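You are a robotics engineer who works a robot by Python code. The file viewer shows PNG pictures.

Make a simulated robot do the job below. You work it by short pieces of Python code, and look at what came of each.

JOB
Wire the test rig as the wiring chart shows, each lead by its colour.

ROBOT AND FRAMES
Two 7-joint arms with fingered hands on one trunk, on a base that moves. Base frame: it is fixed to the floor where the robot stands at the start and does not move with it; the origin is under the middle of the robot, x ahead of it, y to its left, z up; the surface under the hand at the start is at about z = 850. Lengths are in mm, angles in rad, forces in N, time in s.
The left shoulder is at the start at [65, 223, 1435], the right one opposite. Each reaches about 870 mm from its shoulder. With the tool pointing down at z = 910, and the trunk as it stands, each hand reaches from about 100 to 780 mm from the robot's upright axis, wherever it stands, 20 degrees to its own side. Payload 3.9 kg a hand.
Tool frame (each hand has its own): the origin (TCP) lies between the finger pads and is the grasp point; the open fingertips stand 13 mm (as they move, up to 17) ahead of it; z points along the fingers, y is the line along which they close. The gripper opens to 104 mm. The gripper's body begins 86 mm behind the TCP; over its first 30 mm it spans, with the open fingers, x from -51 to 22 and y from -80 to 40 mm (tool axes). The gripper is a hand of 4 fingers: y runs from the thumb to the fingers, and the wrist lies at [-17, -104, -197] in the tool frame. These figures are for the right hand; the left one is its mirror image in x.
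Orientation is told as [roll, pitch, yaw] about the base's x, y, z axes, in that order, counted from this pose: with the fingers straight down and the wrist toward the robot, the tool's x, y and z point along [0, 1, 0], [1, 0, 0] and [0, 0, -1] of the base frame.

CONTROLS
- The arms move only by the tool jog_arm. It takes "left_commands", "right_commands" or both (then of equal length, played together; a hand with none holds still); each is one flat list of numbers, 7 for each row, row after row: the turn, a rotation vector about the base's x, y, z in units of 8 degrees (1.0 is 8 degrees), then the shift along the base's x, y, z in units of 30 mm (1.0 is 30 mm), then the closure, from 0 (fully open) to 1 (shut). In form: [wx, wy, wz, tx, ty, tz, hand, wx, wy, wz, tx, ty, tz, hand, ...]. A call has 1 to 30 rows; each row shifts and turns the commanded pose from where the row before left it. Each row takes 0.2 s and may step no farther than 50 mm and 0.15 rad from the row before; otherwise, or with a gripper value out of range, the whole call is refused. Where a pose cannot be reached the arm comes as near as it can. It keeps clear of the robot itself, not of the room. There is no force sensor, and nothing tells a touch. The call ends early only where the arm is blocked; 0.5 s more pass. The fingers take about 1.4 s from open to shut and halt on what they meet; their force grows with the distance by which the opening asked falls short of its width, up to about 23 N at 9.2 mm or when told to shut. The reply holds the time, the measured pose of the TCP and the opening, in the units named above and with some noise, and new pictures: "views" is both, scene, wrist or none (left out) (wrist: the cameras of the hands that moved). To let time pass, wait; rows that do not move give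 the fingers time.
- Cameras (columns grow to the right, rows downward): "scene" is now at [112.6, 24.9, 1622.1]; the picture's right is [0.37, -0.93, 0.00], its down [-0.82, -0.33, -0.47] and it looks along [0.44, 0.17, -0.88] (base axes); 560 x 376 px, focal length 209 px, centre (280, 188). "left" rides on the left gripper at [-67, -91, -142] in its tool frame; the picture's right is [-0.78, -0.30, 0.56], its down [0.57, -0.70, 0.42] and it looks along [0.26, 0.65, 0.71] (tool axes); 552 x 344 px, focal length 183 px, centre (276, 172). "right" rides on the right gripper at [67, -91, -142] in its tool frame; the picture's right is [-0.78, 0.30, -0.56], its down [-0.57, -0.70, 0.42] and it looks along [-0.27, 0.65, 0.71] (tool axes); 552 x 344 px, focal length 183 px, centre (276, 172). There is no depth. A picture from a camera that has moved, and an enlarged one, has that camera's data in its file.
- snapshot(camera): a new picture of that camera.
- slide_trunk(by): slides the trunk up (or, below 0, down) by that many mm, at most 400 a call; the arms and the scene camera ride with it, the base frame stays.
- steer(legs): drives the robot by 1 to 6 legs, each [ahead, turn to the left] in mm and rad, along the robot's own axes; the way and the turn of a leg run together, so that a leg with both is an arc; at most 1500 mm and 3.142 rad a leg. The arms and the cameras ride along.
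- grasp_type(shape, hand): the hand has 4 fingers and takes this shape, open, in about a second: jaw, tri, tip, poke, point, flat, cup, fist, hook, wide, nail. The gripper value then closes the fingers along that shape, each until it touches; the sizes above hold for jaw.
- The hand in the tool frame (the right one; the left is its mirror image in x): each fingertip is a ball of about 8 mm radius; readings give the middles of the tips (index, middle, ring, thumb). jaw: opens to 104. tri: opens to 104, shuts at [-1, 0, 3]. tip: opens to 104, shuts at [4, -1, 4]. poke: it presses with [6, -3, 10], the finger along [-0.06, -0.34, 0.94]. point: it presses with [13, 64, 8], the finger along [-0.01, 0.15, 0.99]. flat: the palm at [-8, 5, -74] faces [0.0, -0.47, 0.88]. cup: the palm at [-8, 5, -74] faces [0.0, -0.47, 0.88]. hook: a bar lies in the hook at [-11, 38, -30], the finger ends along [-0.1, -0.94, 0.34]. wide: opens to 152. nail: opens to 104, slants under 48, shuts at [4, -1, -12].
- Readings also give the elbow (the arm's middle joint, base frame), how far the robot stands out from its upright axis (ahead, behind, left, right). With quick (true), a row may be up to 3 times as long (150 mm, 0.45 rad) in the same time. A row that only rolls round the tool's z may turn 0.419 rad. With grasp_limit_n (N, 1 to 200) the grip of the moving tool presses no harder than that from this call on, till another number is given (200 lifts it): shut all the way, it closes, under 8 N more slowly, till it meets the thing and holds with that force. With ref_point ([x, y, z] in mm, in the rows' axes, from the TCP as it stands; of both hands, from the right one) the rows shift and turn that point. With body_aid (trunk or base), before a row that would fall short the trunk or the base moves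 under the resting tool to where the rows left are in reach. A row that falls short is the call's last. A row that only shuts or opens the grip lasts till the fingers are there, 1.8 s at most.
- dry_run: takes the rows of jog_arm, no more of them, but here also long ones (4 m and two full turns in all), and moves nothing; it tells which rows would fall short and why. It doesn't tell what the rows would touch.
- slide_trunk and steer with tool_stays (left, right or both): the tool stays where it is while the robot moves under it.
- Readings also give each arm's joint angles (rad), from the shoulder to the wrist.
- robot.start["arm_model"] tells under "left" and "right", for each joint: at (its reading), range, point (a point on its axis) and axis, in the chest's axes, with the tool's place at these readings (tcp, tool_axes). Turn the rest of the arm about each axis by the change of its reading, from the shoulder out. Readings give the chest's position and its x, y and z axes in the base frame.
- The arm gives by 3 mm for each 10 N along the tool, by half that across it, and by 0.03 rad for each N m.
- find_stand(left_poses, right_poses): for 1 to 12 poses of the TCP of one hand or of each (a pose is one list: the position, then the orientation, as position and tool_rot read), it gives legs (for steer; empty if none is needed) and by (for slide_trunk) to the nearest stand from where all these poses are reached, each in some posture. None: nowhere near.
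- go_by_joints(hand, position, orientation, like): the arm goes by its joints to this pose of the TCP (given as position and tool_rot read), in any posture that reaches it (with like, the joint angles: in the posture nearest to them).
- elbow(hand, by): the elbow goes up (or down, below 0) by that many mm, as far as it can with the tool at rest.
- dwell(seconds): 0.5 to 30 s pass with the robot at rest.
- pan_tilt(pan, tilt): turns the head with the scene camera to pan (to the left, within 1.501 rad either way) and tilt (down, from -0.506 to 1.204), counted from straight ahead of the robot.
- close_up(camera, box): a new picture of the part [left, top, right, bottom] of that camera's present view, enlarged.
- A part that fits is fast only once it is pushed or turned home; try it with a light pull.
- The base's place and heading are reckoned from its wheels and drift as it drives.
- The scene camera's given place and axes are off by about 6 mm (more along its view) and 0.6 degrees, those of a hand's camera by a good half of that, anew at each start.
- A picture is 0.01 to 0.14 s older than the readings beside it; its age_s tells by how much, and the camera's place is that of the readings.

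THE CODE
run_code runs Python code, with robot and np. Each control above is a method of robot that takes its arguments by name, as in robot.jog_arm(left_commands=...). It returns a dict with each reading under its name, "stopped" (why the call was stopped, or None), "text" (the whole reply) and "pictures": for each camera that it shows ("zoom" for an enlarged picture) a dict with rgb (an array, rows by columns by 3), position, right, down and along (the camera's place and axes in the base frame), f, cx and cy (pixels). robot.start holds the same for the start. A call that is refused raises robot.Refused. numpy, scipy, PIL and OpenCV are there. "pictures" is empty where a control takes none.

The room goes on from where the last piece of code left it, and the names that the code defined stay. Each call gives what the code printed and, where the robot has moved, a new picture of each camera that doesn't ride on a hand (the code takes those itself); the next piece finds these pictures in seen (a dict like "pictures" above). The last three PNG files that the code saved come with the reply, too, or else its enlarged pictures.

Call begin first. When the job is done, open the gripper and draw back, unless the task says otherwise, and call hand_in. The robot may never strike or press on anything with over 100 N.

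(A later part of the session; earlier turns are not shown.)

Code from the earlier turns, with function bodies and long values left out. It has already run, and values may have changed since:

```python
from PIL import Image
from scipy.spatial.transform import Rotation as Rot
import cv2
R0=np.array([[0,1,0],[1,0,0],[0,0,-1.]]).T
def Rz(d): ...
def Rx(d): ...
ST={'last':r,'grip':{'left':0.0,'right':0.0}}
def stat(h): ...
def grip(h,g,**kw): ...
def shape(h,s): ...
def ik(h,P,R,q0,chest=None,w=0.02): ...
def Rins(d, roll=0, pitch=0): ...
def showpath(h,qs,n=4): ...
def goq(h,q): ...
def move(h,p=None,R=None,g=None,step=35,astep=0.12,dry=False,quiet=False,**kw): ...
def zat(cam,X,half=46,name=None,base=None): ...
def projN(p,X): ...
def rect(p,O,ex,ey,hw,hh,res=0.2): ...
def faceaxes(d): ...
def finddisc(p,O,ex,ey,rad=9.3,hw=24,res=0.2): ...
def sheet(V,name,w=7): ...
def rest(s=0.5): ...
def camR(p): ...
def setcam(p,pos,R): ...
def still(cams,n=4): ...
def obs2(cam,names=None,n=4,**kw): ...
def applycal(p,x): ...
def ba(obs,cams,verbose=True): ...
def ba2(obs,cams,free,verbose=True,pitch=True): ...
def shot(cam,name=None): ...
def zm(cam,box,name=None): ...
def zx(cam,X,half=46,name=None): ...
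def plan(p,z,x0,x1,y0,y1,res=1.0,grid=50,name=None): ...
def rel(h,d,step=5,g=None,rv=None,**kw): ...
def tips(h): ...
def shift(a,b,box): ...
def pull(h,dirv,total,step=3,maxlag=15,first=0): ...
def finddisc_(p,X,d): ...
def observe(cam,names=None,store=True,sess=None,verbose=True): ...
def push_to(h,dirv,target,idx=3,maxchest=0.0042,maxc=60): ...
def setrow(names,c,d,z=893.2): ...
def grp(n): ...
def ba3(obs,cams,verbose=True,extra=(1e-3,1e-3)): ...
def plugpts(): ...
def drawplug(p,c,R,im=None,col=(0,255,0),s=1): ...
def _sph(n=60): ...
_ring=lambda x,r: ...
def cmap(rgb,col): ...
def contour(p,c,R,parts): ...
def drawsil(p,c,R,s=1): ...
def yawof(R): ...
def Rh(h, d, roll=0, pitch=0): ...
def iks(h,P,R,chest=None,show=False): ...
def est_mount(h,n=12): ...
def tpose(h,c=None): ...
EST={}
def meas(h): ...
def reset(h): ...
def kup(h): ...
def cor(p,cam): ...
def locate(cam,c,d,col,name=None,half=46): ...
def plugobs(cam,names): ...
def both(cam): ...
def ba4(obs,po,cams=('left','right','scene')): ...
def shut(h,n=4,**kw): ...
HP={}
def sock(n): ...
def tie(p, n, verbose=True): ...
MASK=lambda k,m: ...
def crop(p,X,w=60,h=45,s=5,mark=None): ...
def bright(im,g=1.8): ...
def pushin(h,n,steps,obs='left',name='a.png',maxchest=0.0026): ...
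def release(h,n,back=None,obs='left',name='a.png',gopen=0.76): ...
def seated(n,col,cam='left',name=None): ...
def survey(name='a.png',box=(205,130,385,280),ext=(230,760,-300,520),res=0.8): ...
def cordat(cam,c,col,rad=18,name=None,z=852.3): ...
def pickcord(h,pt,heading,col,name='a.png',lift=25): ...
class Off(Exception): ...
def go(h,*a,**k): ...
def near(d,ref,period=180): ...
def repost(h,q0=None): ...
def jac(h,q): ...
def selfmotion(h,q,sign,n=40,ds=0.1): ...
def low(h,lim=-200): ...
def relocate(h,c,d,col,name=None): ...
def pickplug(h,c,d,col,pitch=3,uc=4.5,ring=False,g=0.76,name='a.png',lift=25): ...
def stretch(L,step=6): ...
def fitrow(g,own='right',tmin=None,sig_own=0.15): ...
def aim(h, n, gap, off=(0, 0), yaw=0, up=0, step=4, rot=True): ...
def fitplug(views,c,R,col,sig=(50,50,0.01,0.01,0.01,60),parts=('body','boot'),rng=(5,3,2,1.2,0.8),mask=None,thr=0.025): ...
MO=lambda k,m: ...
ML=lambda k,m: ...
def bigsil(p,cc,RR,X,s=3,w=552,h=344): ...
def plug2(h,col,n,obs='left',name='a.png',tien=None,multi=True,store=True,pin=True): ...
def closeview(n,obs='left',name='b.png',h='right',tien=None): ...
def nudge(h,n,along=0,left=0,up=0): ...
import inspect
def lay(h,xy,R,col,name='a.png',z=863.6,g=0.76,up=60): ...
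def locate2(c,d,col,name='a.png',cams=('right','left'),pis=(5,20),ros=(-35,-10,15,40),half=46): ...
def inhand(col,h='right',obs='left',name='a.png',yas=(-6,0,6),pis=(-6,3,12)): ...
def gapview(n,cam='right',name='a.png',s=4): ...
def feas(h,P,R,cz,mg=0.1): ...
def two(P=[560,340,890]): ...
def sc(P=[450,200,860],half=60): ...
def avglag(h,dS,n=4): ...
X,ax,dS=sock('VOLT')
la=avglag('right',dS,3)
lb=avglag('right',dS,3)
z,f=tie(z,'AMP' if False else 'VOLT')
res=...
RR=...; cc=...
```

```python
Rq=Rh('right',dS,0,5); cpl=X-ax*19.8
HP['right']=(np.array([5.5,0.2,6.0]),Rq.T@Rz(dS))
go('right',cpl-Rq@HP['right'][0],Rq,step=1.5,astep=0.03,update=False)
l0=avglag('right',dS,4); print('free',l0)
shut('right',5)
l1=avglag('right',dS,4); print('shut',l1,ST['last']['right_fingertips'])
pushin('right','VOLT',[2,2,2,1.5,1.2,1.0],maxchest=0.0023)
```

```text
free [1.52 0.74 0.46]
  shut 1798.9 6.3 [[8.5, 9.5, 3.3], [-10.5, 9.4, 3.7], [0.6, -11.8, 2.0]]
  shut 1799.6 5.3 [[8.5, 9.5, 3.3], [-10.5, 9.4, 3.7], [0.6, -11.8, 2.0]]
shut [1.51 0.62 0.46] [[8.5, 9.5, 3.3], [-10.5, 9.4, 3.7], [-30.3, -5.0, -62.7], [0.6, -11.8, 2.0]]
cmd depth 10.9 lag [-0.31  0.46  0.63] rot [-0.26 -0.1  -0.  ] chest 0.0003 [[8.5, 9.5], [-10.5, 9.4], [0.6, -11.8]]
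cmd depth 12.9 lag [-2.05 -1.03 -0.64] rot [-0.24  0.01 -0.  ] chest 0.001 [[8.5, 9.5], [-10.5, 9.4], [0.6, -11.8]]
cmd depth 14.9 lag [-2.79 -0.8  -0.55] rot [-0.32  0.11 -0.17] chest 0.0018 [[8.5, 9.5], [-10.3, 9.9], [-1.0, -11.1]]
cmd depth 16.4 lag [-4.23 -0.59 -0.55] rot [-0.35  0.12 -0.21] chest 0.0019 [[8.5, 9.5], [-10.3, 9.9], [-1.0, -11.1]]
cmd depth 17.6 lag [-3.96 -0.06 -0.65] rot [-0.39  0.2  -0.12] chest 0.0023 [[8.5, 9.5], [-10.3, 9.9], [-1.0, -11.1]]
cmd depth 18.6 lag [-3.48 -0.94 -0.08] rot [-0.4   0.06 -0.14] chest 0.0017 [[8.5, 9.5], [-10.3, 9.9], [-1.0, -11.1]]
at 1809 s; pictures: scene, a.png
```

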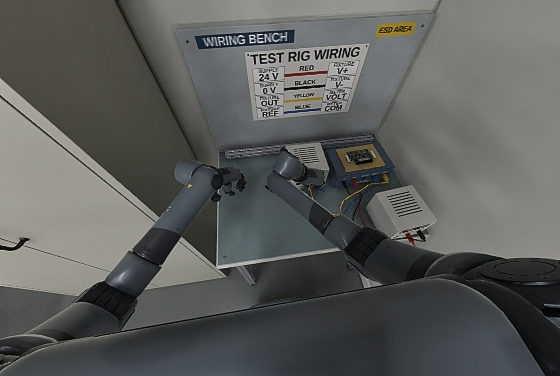

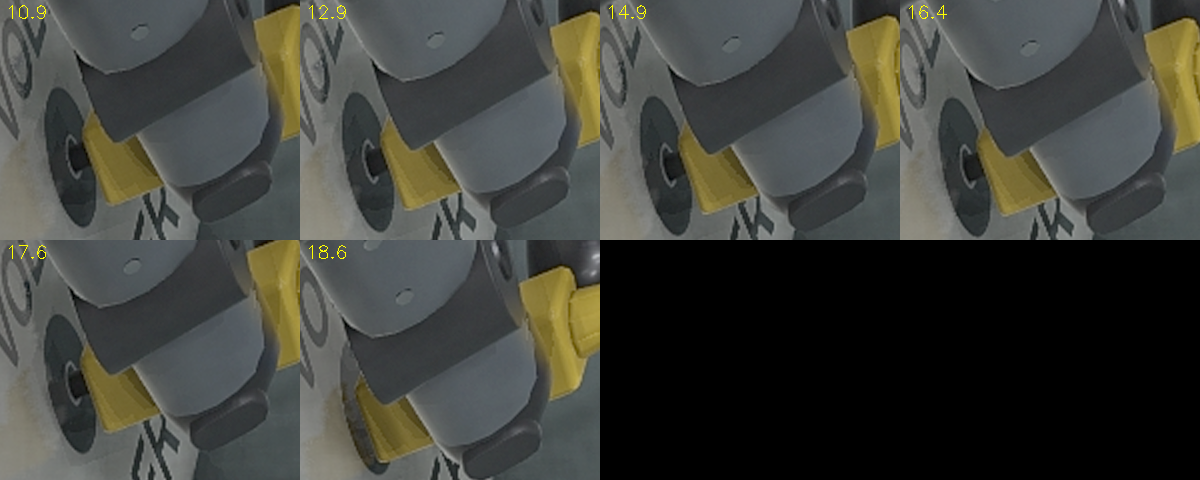

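```python
pushin('right','VOLT',[1.0],name='c.png')
release('right','VOLT',back=6.2,gopen=0.79)
go('right',X-ax*74+[0,0,90],Rh('right',dS+4,0,0),step=15); gapview('VOLT',name='b.png',s=3)
```

```text
cmd depth 19.6 lag [-4.02 -0.76  0.68] rot [-0.35  0.03 -0.16] chest 0.0018 [[8.5, 9.5], [-10.3, 9.9], [-1.0, -11.1]]
unloaded chest 0.0002 [1.63 0.95 0.36]
pull chest -0.0002 [2.84 1.26 0.48]
grip 0.79 w 21.6 [[7.6, 19.2, 4.2], [-11.0, 18.7, 4.4], [-31.0, -7.4, -53.4], [0.2, -20.2, 3.3]]
view off face deg 2.657882576502733 dist 253.29058618497885
at 1820 s; pictures: scene, c.png, a.png, b.png
```

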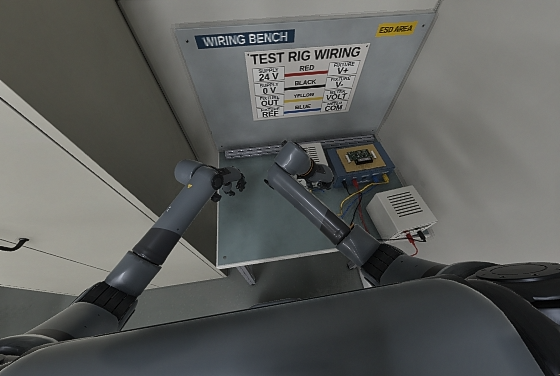

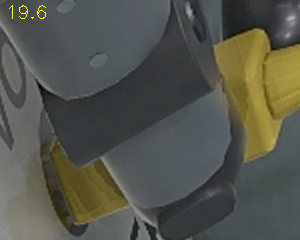

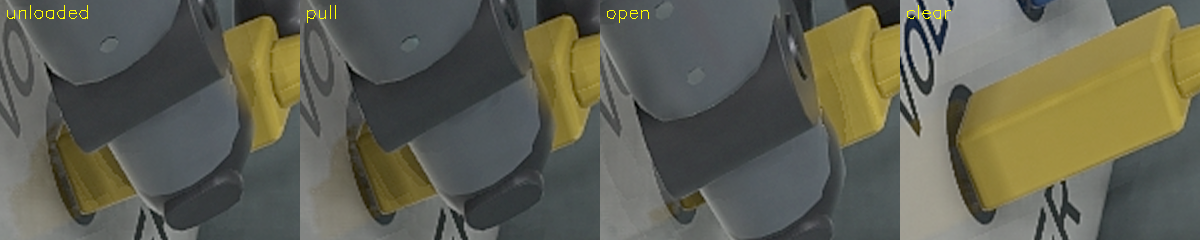

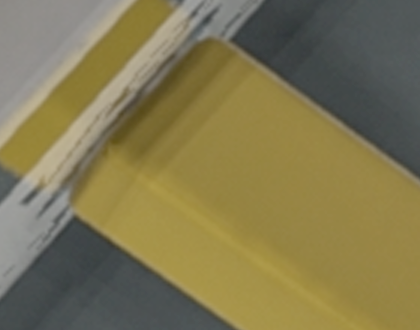

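```python
go('left',[400,460,1050],Rz(-25)@R0,step=30); low('left')
ims=[]
for n in ('VOLT','COM','V-','V+','REF','OUT','24V','0V'):
    X,ax,dS=sock(n); P=X-ax*74+[0,0,95]
    if n=='24V': go('right',[500,-230,1030],step=20,wait=False); go('right',[P[0],P[1],1030],Rh('right',dS+4),step=20); low('right')
    go('right',P,Rh('right',dS+4,0,0),step=15); ims.append(cv2.resize(gapview(n,name=None,s=3),(300,236))); cv2.putText(ims[-1],n,(5,20),0,0.7,(255,255,0),2)
sheet(ims,'a.png',4)
go('right',[280,-260,1060],Rh('right',40),step=25,wait=False)
go('right',[330,-260,1120],Rz(-10)@R0,step=25); low('right')
z=zm('scene',[270,130,450,270]); Image.fromarray(bright(np.asarray(z['rgb']),1.3)).resize((1120,752),Image.LANCZOS).save('b.png')
z=zm('scene',[235,35,385,135]); Image.fromarray(np.asarray(z['rgb'])).save('c.png')
```

```text
view off face deg 2.979749684981173 dist 258.7568227565812
view off face deg 2.742081994182985 dist 259.0088279633115
view off face deg 2.9617292558551043 dist 260.2557932981243
view off face deg 2.810809580863657 dist 258.5021564525832
view off face deg 2.8392251416968306 dist 256.9134294758357
view off face deg 2.82183682873691 dist 257.9391826040428
right t 1839.5 pos [263.4, -237.7, 1031.1] rpy [  0.06  -0.11 -74.48] w 21.4 elbow [-87.2, 5.2, 1157.6] q [-0.625, 0.037, 0.323, 2.33, -0.288, -1.429, 1.019] out [514.0, 235.0, 431.0, 569.0] chest z 1404.7
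view off face deg 2.842533963638799 dist 258.0467527425068
view off face deg 2.748765540144199 dist 258.67910688020993
right t 1848.3 pos [331.7, -258.8, 1118.9] rpy [  0.23   0.17 -10.03] w 21.4 elbow [-35.8, -87.1, 1155.6] q [-0.436, 0.312, 0.782, 2.334, 0.735, -1.51, -0.126] out [514.0, 235.0, 430.0, 594.0] chest z 1405.4
at 1848 s; pictures: scene, a.png, b.png, c.png
```

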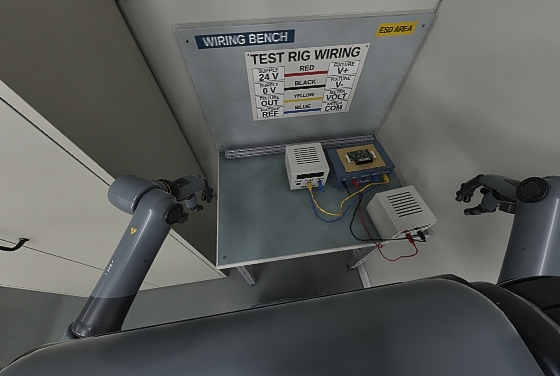

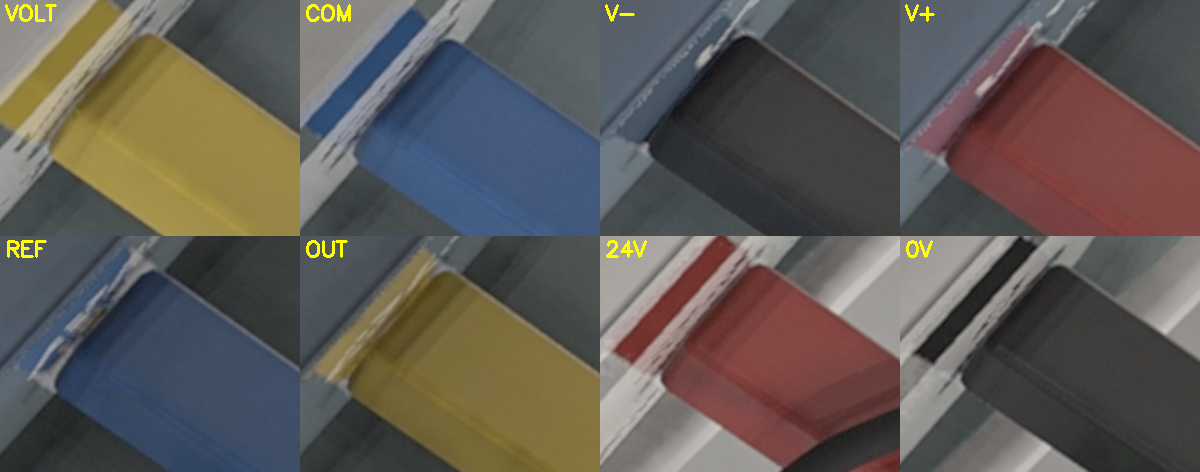

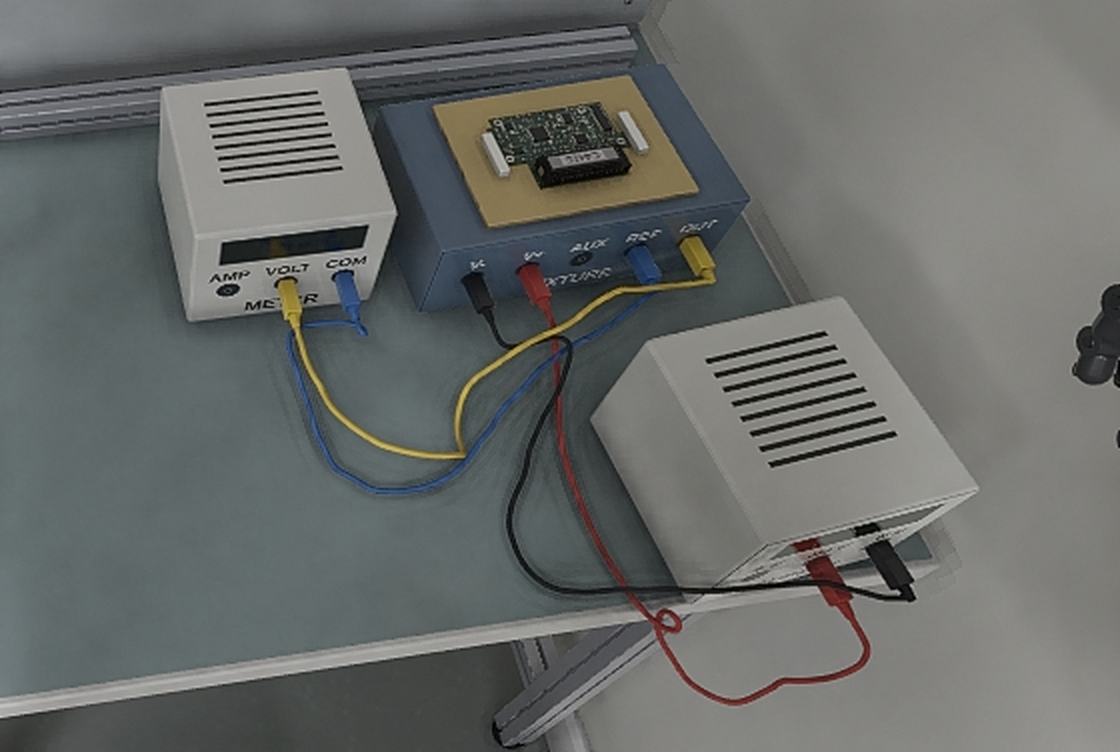

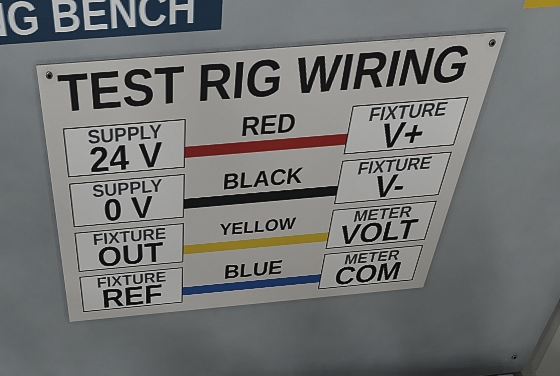

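```python
go('right',[480,-170,1060],Rh('right',30),step=25); low('right')
ims=[]
for n in ('V+','REF','OUT'):
    X,ax,dS=sock(n)
    for so in (68,64):
        go('right',X-ax*so+[0,0,62],Rh('right',dS+4,0,0),step=12); im=gapview(n,name=None,s=3); cv2.putText(im,n,(5,20),0,0.7,(255,255,0),2); ims.append(im)
sheet([ims[i] for i in (0,2,4,1,3,5)],'a.png',3)
```

```text
view off face deg 2.1332626452411123 dist 231.74747117993792
view off face deg 0.7923277239535633 dist 227.6741826297738
view off face deg 1.7866264538128604 dist 227.99461802512602
view off face deg 0.44352035418297137 dist 227.90706600936176
view off face deg 1.3669030594865001 dist 228.11133701610214
view off face deg 0.5298102640162625 dist 228.02951016944337
at 1861 s; pictures: scene, a.png
```

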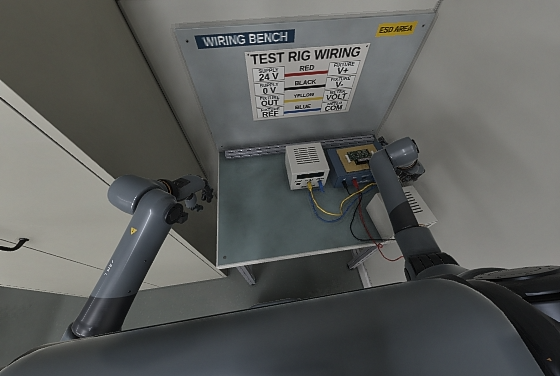

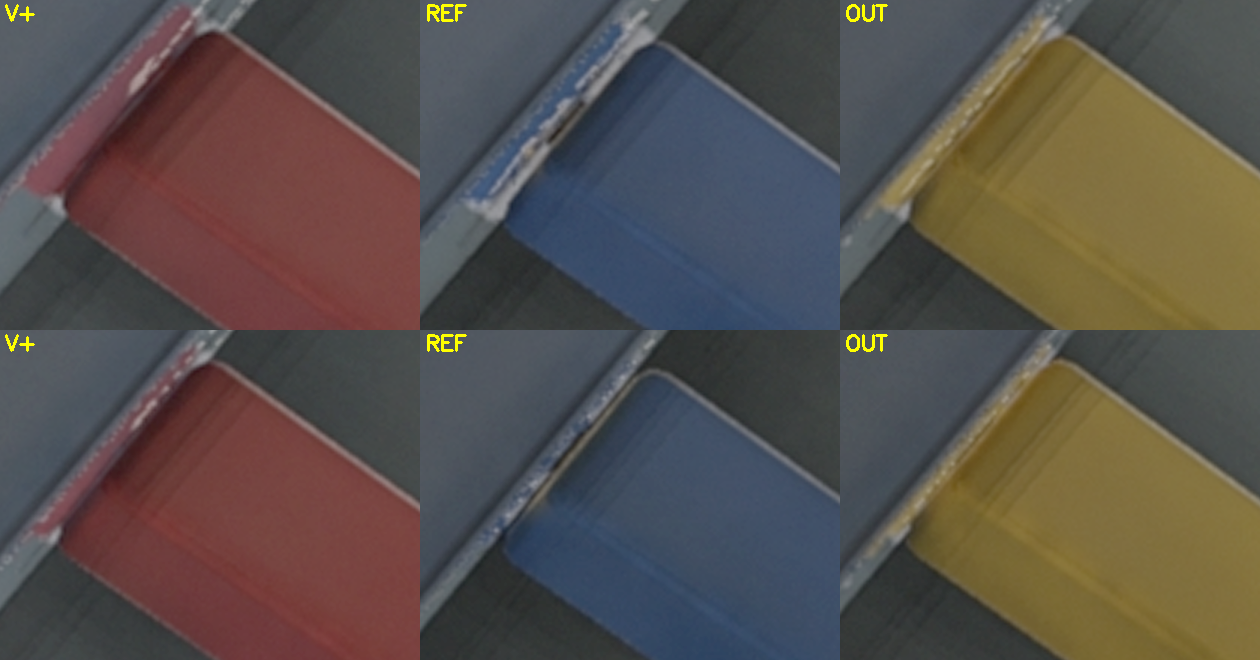

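```python
ims=[]
for n in ('V-','COM','VOLT'):
    X,ax,dS=sock(n)
    go('right',X-ax*66+[0,0,75],Rh('right',dS+4,0,0),step=15); im=gapview(n,name=None,s=3); cv2.putText(im,n,(5,20),0,0.7,(255,255,0),2); ims.append(im)
go('right',[480,0,1030],step=20,wait=False)
for n in ('24V','0V'):
    X,ax,dS=sock(n); P=X-ax*66+[0,0,75]
    if n=='24V': go('right',[P[0],P[1],1030],Rh('right',dS+4),step=25); low('right')
    go('right',P,Rh('right',dS+4,0,0),step=15); im=gapview(n,name=None,s=3); cv2.putText(im,n,(5,20),0,0.7,(255,255,0),2); ims.append(im)
go('right',[P[0],P[1],1030],step=20)
sheet(ims,'a.png',3)
```

```text
view off face deg 1.3198951278335758 dist 238.83676030295857
view off face deg 1.4211674101898277 dist 240.78616953746993
view off face deg 1.0620673329054306 dist 239.82084561275045
view off face deg 1.227906651024907 dist 239.9400581647294
view off face deg 1.3245596885677604 dist 240.48240421736568
at 1880 s; pictures: scene, a.png
```

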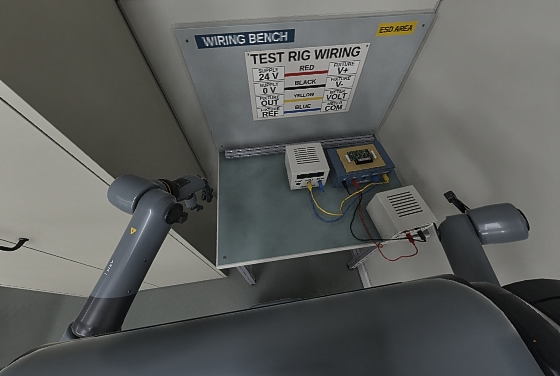

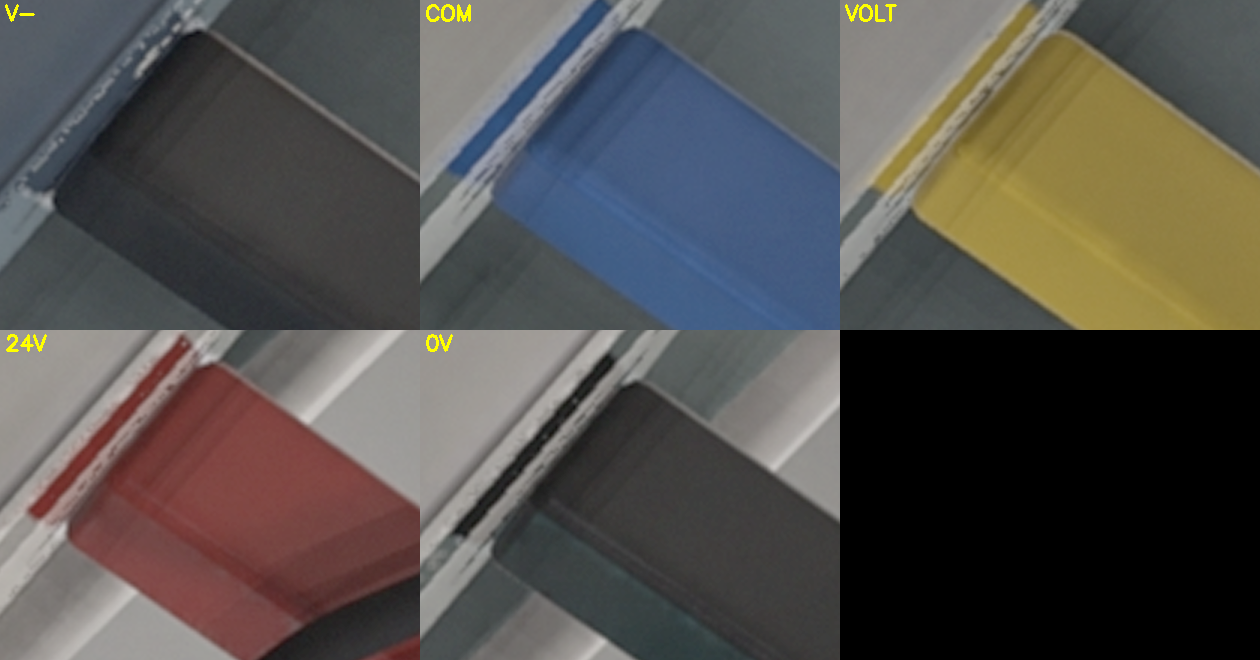

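```python
X,ax,dS=sock('REF'); Rq=Rh('right',dS,0,4); cpl=X-ax*15.7
HP['right']=(np.array([3.3,0.0,5.5]),Rq.T@Rz(dS)); T=cpl-Rq@HP['right'][0]
go('right',[T[0]-8,T[1],1030],Rq,step=25); low('right'); grip('right',0.79)
go('left',[470,250,1010],Rz(-45)@R0,step=25,wait=False); go('left',[518,112,955],Rz(-45)@R0,step=15); low('left')
ims=[]
for dz in (45,18,8,0):
    go('right',T+[0,0,dz],step=10 if dz>40 else 3,update=dz>10); print(dz,Rz(dS).T@(meas('right')[0]-EST['right'][0]))
    ims.append(bright(np.asarray(zx('left',X-ax*20+[0,0,10],46)['rgb']),1.4))
sheet(ims,'a.png',2)
```

```text
grip 0.79 w 21.4 [[7.6, 19.2, 4.2], [-10.9, 18.7, 4.3], [-31.0, -7.4, -53.4], [0.6, -18.8, 2.8]]
45 [-0.64  0.01  0.16]
18 [-0.3   0.1   0.15]
8 [0.9  0.61 0.65]
0 [ 0.02  0.16 -0.89]
at 1898 s; pictures: scene, a.png
```

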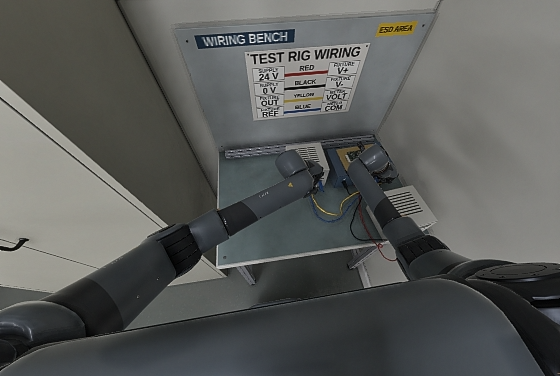

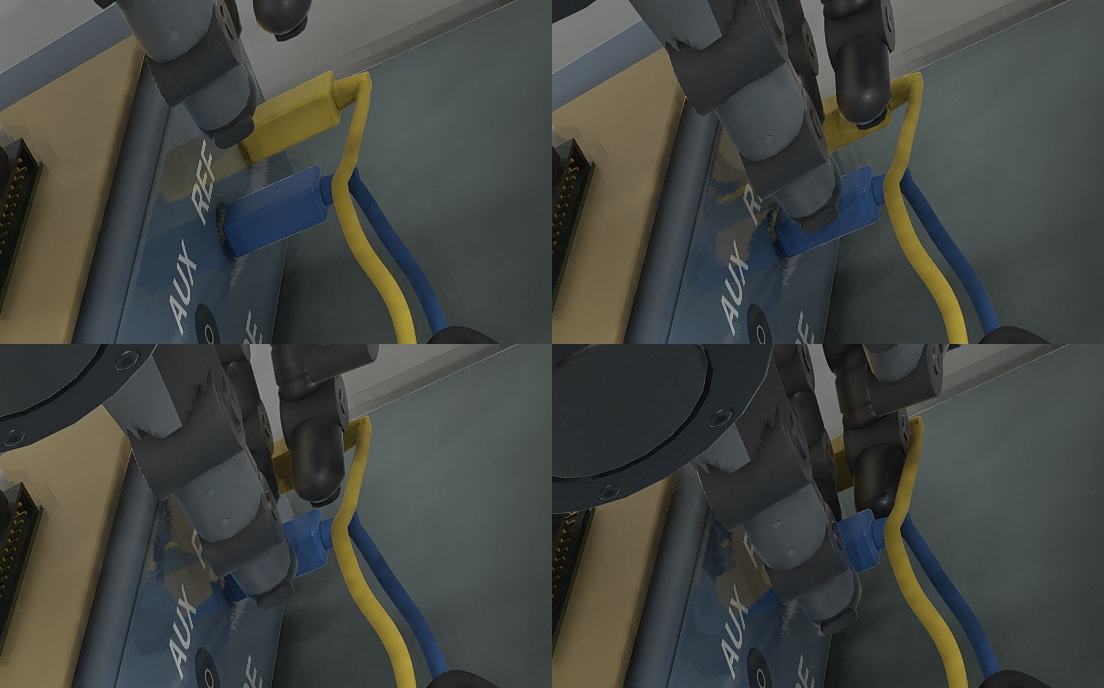

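```python
shut('right',5)
pushin('right','REF',[2,2,1.5],name='b.png',maxchest=0.0018)
go('right',EST['right'][0]-ax*4.0,step=1.5,update=False); print('chest',ST['last']['chest axes'][0][2])
grip('right',0.79); rest()
go('right',EST['right'][0]-ax*1.5+[0,0,14],step=3,update=False); go('right',EST['right'][0]-ax*5+[0,0,55],step=12)
ims=[]
for n in ('V+','REF','OUT'):
    Xn,axn,dn=sock(n); go('right',Xn-axn*67+[0,0,62],Rh('right',dn+4,0,0),step=12); im=gapview(n,name=None,s=3); cv2.putText(im,n,(5,20),0,0.7,(255,255,0),2); ims.append(im)
    if n=='V+': pass
sheet(ims,'a.png',3)
```

```text
shut 1900.6 4.6 [[8.0, 10.6, 3.7], [-10.5, 10.4, 3.6], [0.6, -10.9, 2.7]]
  shut 1901.3 4.6 [[8.0, 10.6, 3.7], [-10.5, 10.4, 3.6], [0.6, -10.9, 2.7]]
cmd depth 15.0 lag [-2.43  1.36 -0.37] rot [-0.02  0.1  -0.13] chest 0.0001 [[8.0, 10.6], [-10.5, 10.4], [0.5, -11.2]]
cmd depth 17.0 lag [-2.99  0.32 -0.85] rot [-0.03  0.24 -0.25] chest 0.0007 [[8.0, 10.6], [-11.5, 10.9], [-1.2, -11.3]]
cmd depth 18.5 lag [-4.45  0.4  -0.92] rot [-0.02  0.28 -0.28] chest 0.0008 [[8.0, 10.6], [-11.5, 10.9], [-1.2, -11.3]]
chest 0.0001
grip 0.79 w 22.5 [[9.5, 20.7, 4.3], [-10.2, 19.0, 3.8], [-29.8, -7.0, -55.1], [-0.1, -19.7, 3.2]]
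view off face deg 1.3805404236368857 dist 228.80129736187612
view off face deg 1.244659792186516 dist 228.21682976139968
view off face deg 1.1670877395701187 dist 226.034044971719
at 1918 s; pictures: scene, b.png, a.png
```

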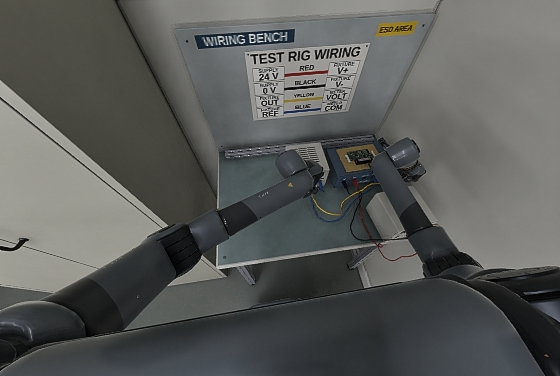

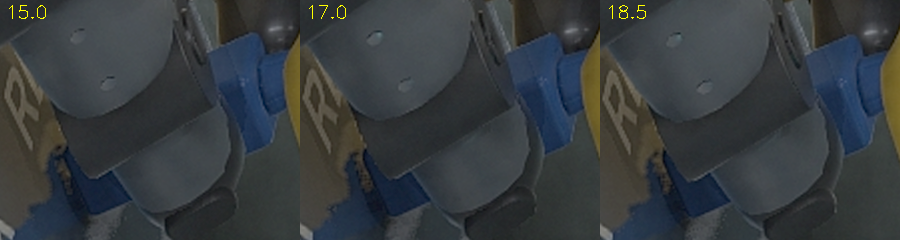

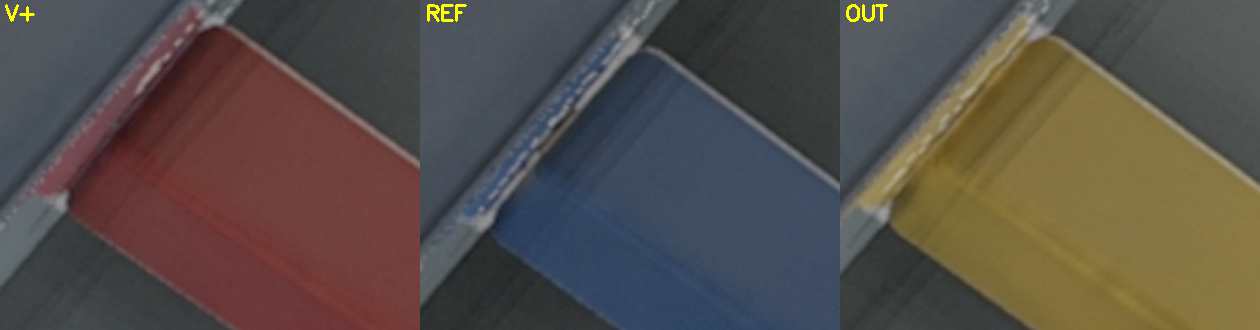

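```python
X,ax,dS=sock('REF'); Rq=Rh('right',dS,0,4); cpl=X-ax*15.7
HP['right']=(np.array([3.6,0.0,5.5]),Rq.T@Rz(dS)); T=cpl-Rq@HP['right'][0]
go('right',T+[0,0,55],Rq,step=10); go('right',T+[0,0,18],step=6); go('right',T,step=3,update=False)
l0=avglag('right',dS,3); print('free',l0,ST['last']['chest axes'][0][2])
shut('right',5)
l1=avglag('right',dS,3); print('shut',l1,ST['last']['chest axes'][0][2])
pushin('right','REF',[2,2,1.5,1.2,1.0,1.0],name='b.png',maxchest=0.00175)
```

```text
free [-0.21  0.23 -0.76] -0.0001
  shut 1929.2 4.6 [[7.6, 10.4, 4.2], [-11.2, 9.2, 4.6], [-0.4, -13.4, 2.6]]
  shut 1929.8 4.6 [[7.6, 10.4, 4.2], [-11.2, 9.2, 4.6], [-0.4, -13.4, 2.6]]
shut [-1.04 -0.28 -0.79] -0.0002
cmd depth 15.0 lag [-2.58 -0.51 -0.41] rot [0.04 0.13 0.07] chest 0.0001 [[7.6, 10.4], [-11.2, 9.2], [-1.2, -13.6]]
cmd depth 17.0 lag [-3.52 -1.49 -0.63] rot [0.03 0.35 0.03] chest 0.0005 [[7.6, 10.4], [-11.0, 10.0], [-1.2, -13.6]]
cmd depth 18.5 lag [-4.29 -1.68 -0.81] rot [-0.11  0.33 -0.01] chest 0.001 [[7.6, 10.4], [-11.0, 10.0], [-2.4, -13.3]]
cmd depth 19.7 lag [-5.38 -1.78 -0.59] rot [ 0.    0.49 -0.18] chest 0.0012 [[7.6, 10.4], [-11.0, 10.0], [-2.4, -13.3]]
cmd depth 20.7 lag [-6.03 -1.93 -0.93] rot [-0.    0.51 -0.21] chest 0.0016 [[7.6, 9.3], [-11.0, 10.0], [-2.4, -13.3]]
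cmd depth 21.7 lag [-6.91 -1.17 -1.69] rot [-0.04  0.6  -0.19] chest 0.0017 [[7.6, 9.3], [-11.0, 10.0], [-2.4, -13.3]]
at 1938 s; pictures: scene, b.png
```

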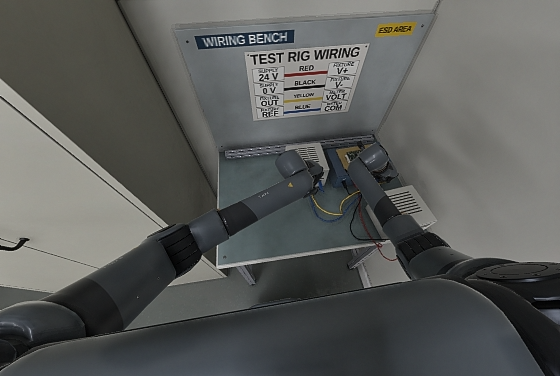

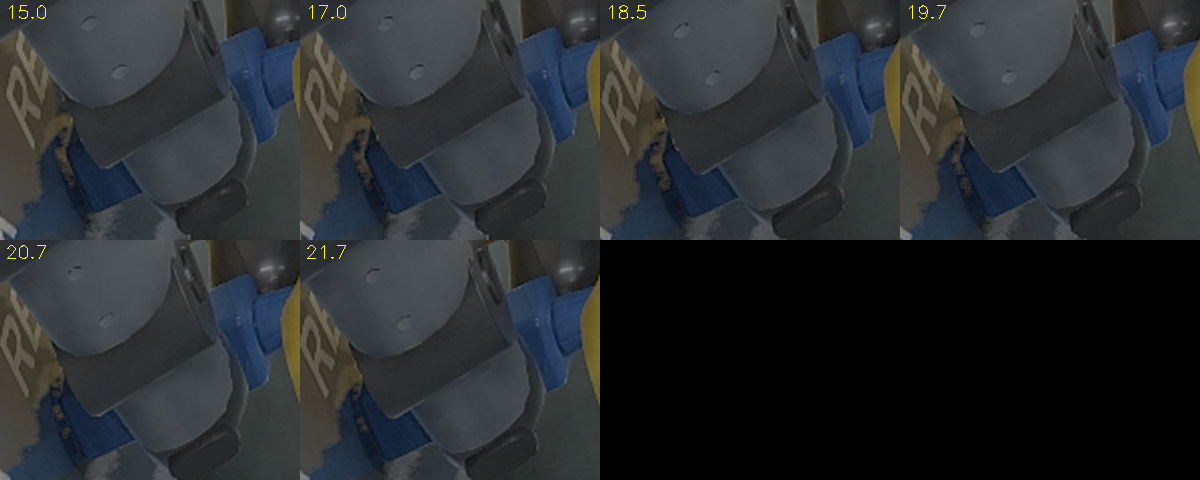

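```python
go('right',EST['right'][0]-ax*5.8,step=1.5,update=False); print('chest',ST['last']['chest axes'][0][2])
grip('right',0.79); rest()
go('right',EST['right'][0]-ax*2.5+[0,0,14],step=3,update=False); go('right',EST['right'][0]-ax*5+[0,0,55],step=12)
ims=[]
for n in ('V+','REF','OUT'):
    Xn,axn,dn=sock(n); go('right',Xn-axn*67+[0,0,62],Rh('right',dn+4,0,0),step=12); im=gapview(n,name=None,s=3); cv2.putText(im,n,(5,20),0,0.7,(255,255,0),2); ims.append(im)
sheet(ims,'a.png',3)
```

```text
chest 0.0003
grip 0.79 w 24.2 [[8.4, 22.2, 4.8], [-10.8, 18.7, 4.1], [-30.2, -6.6, -55.3], [-0.4, -20.2, 2.3]]
view off face deg 1.411514819060468 dist 228.17160955923165
view off face deg 1.6038083126072775 dist 228.20503967757932
view off face deg 1.5022829039721335 dist 228.0738827655532
at 1953 s; pictures: scene, a.png
```

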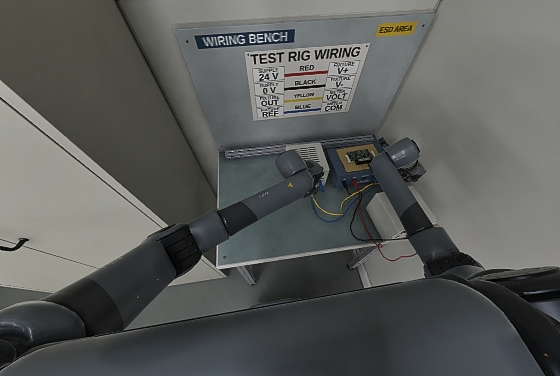

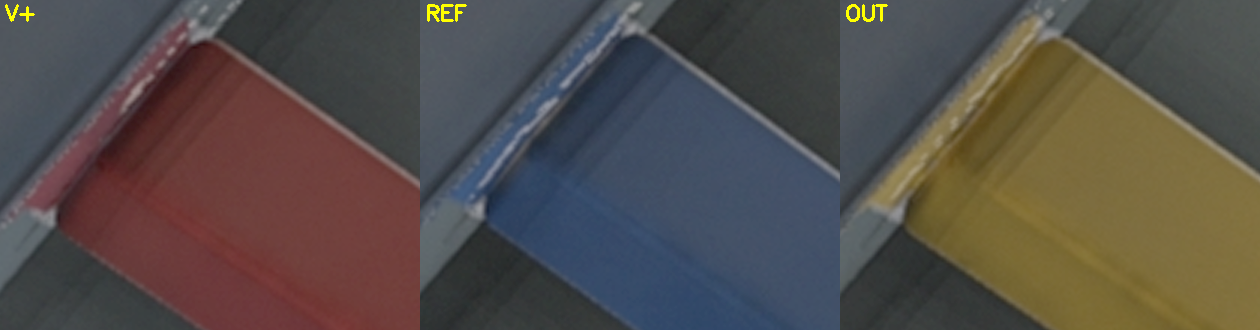

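```python
go('left',[480,220,1030],step=25,wait=False); go('left',[380,460,1060],Rz(-25)@R0,step=30); low('left')
go('right',[500,-230,1060],Rh('right',40),step=25,wait=False); go('right',[340,-260,1120],Rz(-10)@R0,step=25); low('right')
p0=dict(robot.start['pictures']['scene']); print({k:v for k,v in p0.items() if k!='rgb'})
Image.fromarray(np.asarray(p0['rgb'])).resize((1120,752),Image.LANCZOS).save('a.png')
```

```text
left t 1958.9 pos [379.1, 457.8, 1059.5] rpy [  0.11   0.29 -25.44] w 16.3 elbow [-28.5, 611.6, 1154.4] q [-0.182, 0.548, -0.344, 2.375, 0.44, -1.312, 0.061] out [577.0, 235.0, 437.0, 592.0] chest z 1405.2
right t 1964.8 pos [338.6, -258.6, 1118.8] rpy [ 0.23  0.29 -9.85] w 22.0 elbow [-26.4, -85.4, 1151.1] q [-0.4, 0.316, 0.775, 2.314, 0.714, -1.527, -0.129] out [490.0, 235.0, 437.0, 595.0] chest z 1404.9
{'position': array([ 112.6,   24.9, 1622.1]), 'right': array([ 0.37, -0.93,  0.  ]), 'down': array([-0.82, -0.33, -0.47]), 'along': array([ 0.44,  0.17, -0.88]), 'f': 209.1, 'cx': 280.0, 'cy': 188.0, 'age_s': 0.077}
at 1965 s; pictures: scene, a.png
```

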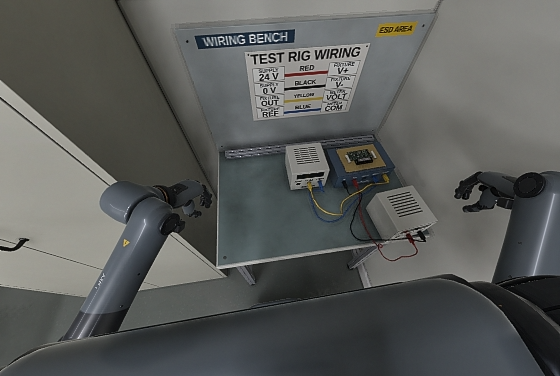

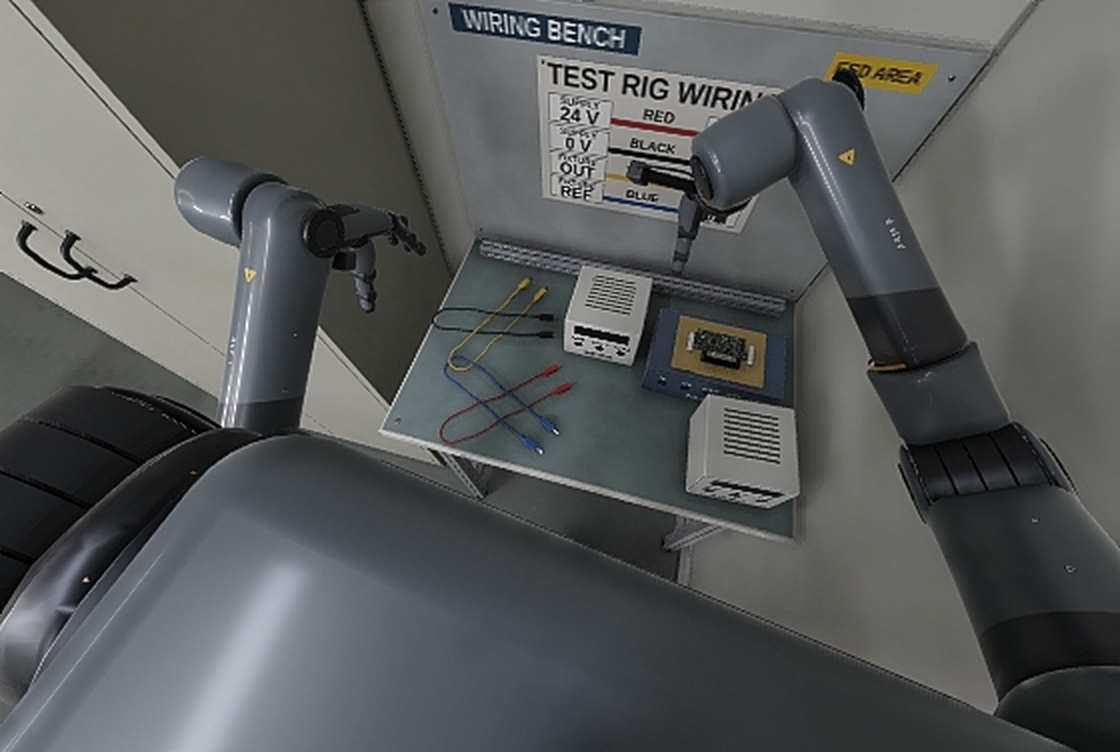

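```python
p0c=cor({k:(np.array(v,float) if k in ('position','right','down','along') else v) for k,v in p0.items()},'scene')
p1=zm('scene',[270,125,450,245])
A=plan(p0c,963,310,760,-330,220,1.0); B=plan(p1,963,310,760,-330,220,1.0)
C=plan(p0c,932,500,780,-330,220,1.0); D=plan(p1,932,500,780,-330,220,1.0)
Image.fromarray(bright(np.vstack([np.hstack([A,B]),np.hstack([C,D])]),1.3)).save('a.png')
```

```text
at 1965 s; pictures: a.png
```

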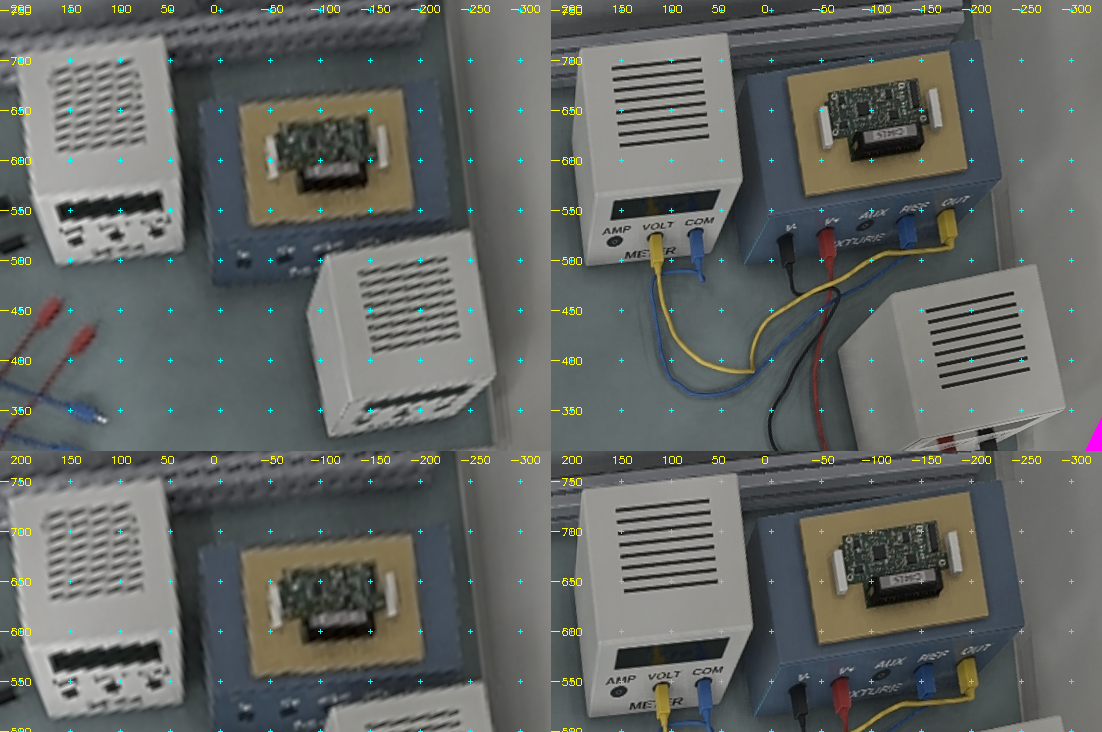

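```python
import linecache
ks=sorted([k for k in linecache.cache if re.match(r'code\d+$',k)] if 're' in globals() else [k for k in linecache.cache if k.startswith('code')],key=lambda k:int(k[4:]))
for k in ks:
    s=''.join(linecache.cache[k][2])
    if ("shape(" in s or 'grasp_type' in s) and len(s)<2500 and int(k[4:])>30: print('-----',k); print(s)
X,ax,dS=sock('24V')
for th in (35,48): iks('right',X-ax*10+[0,0,26],Rh('right',dS+90,-th),show=True)
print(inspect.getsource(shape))
```

```text
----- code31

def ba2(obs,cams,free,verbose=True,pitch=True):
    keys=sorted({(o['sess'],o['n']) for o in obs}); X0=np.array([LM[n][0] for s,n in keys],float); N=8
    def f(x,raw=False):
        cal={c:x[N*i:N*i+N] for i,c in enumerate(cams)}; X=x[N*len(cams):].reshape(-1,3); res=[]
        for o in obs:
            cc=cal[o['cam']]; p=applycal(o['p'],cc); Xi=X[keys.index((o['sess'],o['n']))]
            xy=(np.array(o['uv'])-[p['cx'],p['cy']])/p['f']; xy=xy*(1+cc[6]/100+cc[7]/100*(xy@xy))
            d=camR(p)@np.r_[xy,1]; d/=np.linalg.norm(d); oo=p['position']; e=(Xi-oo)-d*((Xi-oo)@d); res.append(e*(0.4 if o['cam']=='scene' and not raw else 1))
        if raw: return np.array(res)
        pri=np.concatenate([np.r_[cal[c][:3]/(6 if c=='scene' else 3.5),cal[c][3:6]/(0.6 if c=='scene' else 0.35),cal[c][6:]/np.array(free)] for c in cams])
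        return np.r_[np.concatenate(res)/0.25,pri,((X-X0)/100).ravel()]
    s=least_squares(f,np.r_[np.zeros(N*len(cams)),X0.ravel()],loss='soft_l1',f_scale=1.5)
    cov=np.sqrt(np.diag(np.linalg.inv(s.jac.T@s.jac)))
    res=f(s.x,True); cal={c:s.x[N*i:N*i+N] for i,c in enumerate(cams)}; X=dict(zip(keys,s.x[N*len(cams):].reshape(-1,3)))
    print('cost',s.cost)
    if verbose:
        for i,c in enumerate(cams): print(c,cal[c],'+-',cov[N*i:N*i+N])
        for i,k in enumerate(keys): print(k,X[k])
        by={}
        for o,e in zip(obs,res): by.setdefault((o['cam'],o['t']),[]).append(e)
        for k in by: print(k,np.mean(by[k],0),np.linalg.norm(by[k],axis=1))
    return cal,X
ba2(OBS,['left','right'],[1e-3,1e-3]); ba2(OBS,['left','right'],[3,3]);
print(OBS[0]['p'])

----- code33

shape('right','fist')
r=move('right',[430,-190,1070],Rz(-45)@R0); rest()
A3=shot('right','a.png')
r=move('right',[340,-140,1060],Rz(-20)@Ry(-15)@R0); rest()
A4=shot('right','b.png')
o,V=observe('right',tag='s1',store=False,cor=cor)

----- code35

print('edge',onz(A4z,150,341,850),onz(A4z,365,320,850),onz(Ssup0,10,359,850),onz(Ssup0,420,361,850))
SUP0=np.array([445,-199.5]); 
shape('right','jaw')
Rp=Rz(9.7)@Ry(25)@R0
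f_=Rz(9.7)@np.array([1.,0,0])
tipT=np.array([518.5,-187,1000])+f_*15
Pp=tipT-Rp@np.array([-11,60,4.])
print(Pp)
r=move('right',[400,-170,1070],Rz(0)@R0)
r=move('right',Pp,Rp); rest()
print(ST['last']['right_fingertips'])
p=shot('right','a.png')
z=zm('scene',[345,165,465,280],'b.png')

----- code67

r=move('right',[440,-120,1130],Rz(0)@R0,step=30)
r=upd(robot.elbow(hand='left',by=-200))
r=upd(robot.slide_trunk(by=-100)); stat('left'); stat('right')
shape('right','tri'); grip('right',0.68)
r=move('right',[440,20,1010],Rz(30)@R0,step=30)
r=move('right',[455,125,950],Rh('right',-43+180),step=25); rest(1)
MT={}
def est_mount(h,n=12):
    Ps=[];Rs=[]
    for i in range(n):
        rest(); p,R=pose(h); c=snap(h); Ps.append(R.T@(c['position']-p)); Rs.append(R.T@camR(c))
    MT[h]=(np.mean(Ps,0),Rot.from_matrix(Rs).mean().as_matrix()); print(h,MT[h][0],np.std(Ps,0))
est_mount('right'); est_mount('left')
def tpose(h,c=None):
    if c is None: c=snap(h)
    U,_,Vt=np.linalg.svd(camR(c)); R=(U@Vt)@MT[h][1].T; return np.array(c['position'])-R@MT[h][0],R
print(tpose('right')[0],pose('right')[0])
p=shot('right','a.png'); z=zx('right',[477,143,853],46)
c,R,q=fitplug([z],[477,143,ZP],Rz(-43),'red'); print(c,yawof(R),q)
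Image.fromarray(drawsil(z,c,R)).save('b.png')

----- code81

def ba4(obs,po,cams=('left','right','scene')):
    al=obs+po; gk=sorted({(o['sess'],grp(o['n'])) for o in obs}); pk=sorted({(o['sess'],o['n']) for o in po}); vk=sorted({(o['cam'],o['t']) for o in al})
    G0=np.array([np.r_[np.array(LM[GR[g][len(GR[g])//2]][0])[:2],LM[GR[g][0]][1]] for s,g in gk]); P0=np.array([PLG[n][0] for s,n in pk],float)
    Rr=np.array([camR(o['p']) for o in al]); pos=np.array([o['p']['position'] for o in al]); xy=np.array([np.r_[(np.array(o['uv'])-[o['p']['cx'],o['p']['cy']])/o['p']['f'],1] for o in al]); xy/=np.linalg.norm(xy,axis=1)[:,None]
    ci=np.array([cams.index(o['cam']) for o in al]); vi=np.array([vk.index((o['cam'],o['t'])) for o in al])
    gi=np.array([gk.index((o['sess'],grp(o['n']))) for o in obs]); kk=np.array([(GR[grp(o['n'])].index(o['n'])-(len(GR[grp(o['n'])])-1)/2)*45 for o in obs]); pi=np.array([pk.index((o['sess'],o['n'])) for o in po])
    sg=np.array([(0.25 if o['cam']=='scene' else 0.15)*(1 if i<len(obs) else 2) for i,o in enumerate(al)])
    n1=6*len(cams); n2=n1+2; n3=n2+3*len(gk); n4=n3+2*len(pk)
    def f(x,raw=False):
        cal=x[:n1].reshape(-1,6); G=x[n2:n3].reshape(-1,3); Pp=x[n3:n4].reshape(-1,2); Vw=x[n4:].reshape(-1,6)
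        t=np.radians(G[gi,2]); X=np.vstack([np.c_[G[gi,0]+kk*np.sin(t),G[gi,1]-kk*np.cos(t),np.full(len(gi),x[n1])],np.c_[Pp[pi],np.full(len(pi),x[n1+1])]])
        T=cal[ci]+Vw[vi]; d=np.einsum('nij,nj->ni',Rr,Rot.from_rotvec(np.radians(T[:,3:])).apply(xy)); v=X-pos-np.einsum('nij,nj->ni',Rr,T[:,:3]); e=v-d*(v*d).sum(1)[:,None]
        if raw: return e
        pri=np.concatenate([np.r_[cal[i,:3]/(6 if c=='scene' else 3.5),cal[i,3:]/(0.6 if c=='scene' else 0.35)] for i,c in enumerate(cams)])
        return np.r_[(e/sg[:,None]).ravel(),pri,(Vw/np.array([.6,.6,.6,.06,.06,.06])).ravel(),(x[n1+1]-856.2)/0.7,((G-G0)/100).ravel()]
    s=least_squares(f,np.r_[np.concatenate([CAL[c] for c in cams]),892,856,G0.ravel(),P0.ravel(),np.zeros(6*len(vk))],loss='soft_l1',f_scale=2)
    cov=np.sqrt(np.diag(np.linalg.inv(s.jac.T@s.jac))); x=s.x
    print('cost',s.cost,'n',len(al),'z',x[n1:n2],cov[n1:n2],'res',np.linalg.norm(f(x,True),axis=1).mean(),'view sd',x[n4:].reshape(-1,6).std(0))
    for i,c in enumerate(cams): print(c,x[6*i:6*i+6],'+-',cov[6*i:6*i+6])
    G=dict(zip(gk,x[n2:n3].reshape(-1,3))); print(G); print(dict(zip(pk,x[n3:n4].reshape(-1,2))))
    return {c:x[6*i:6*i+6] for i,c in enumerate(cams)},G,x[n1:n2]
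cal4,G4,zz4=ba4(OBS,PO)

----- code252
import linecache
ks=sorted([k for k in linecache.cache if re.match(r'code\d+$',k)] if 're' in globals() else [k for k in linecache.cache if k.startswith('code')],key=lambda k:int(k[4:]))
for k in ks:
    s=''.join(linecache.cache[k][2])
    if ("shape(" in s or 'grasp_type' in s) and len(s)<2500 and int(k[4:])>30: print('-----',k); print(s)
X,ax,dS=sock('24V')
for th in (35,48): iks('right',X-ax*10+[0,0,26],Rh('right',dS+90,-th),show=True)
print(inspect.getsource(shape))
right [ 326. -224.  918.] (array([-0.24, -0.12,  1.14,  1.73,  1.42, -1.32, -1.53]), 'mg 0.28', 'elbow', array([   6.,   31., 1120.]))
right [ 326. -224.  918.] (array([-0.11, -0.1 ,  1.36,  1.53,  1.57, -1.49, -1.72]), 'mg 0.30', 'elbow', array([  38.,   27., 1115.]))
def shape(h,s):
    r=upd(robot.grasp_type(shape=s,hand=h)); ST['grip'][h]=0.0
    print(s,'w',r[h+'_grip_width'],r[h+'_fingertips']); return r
at 1965 s; pictures: none, as the robot has not moved
```

```python
go('right',[290,-215,1090],Rh('right',dS+80,-20),step=20); low('right')
shape('right','poke'); reset('right')
Rp=Rh('right',dS+80,-45); lf=Rz(dS)@np.array([0,1.,0])
tipt=np.array([6,-3,10.])-8*np.array([-0.06,-0.34,0.94])   # middle of the fingertip ball
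def ballat(gap,dz=26): return X-ax*(8+gap)+lf*6+[0,0,dz]-Rp@tipt
go('right',ballat(35,110),Rp,step=15,astep=0.06); low('right'); stat('right')
go('right',ballat(20,45),step=8); go('right',ballat(8),step=5); stat('right'); print(ST['last']['right_fingertips'])
z1=zx('right',X+[0,0,20],70); z2=zx('left',X+[-20,0,20],46)
Image.fromarray(bright(np.hstack([z1['rgb'],z2['rgb']]),1.4)).save('a.png')
```

```text
poke w 0.1 [[6.4, -2.7, 1.7], [-11.2, -2.8, -40.6], [-30.6, -7.3, -51.5], [16.5, -0.1, -34.6]]
right t 1970.7 pos [291.7, -232.7, 1004.9] rpy [ -0.17 -44.81   2.12] w 0.1 elbow [-120.1, 16.1, 1173.1] q [-0.724, -0.037, 0.84, 1.984, 1.948, -0.897, -1.518] out [490.0, 235.0, 437.0, 552.0] chest z 1402.6
right t 1975.4 pos [316.9, -227.4, 921.0] rpy [ -0.17 -44.81   2.12] w 0.1 elbow [-104.9, -40.1, 1174.3] q [-0.679, 0.164, 0.642, 1.646, 2.25, -0.784, -1.869] out [490.0, 235.0, 437.0, 576.0] chest z 1402.8
[[7.1, 0.0, 3.2], [-10.3, -2.4, -46.9], [-30.2, -7.1, -54.3], [7.2, -3.4, -39.6]]
at 1975 s; pictures: scene, a.png
```

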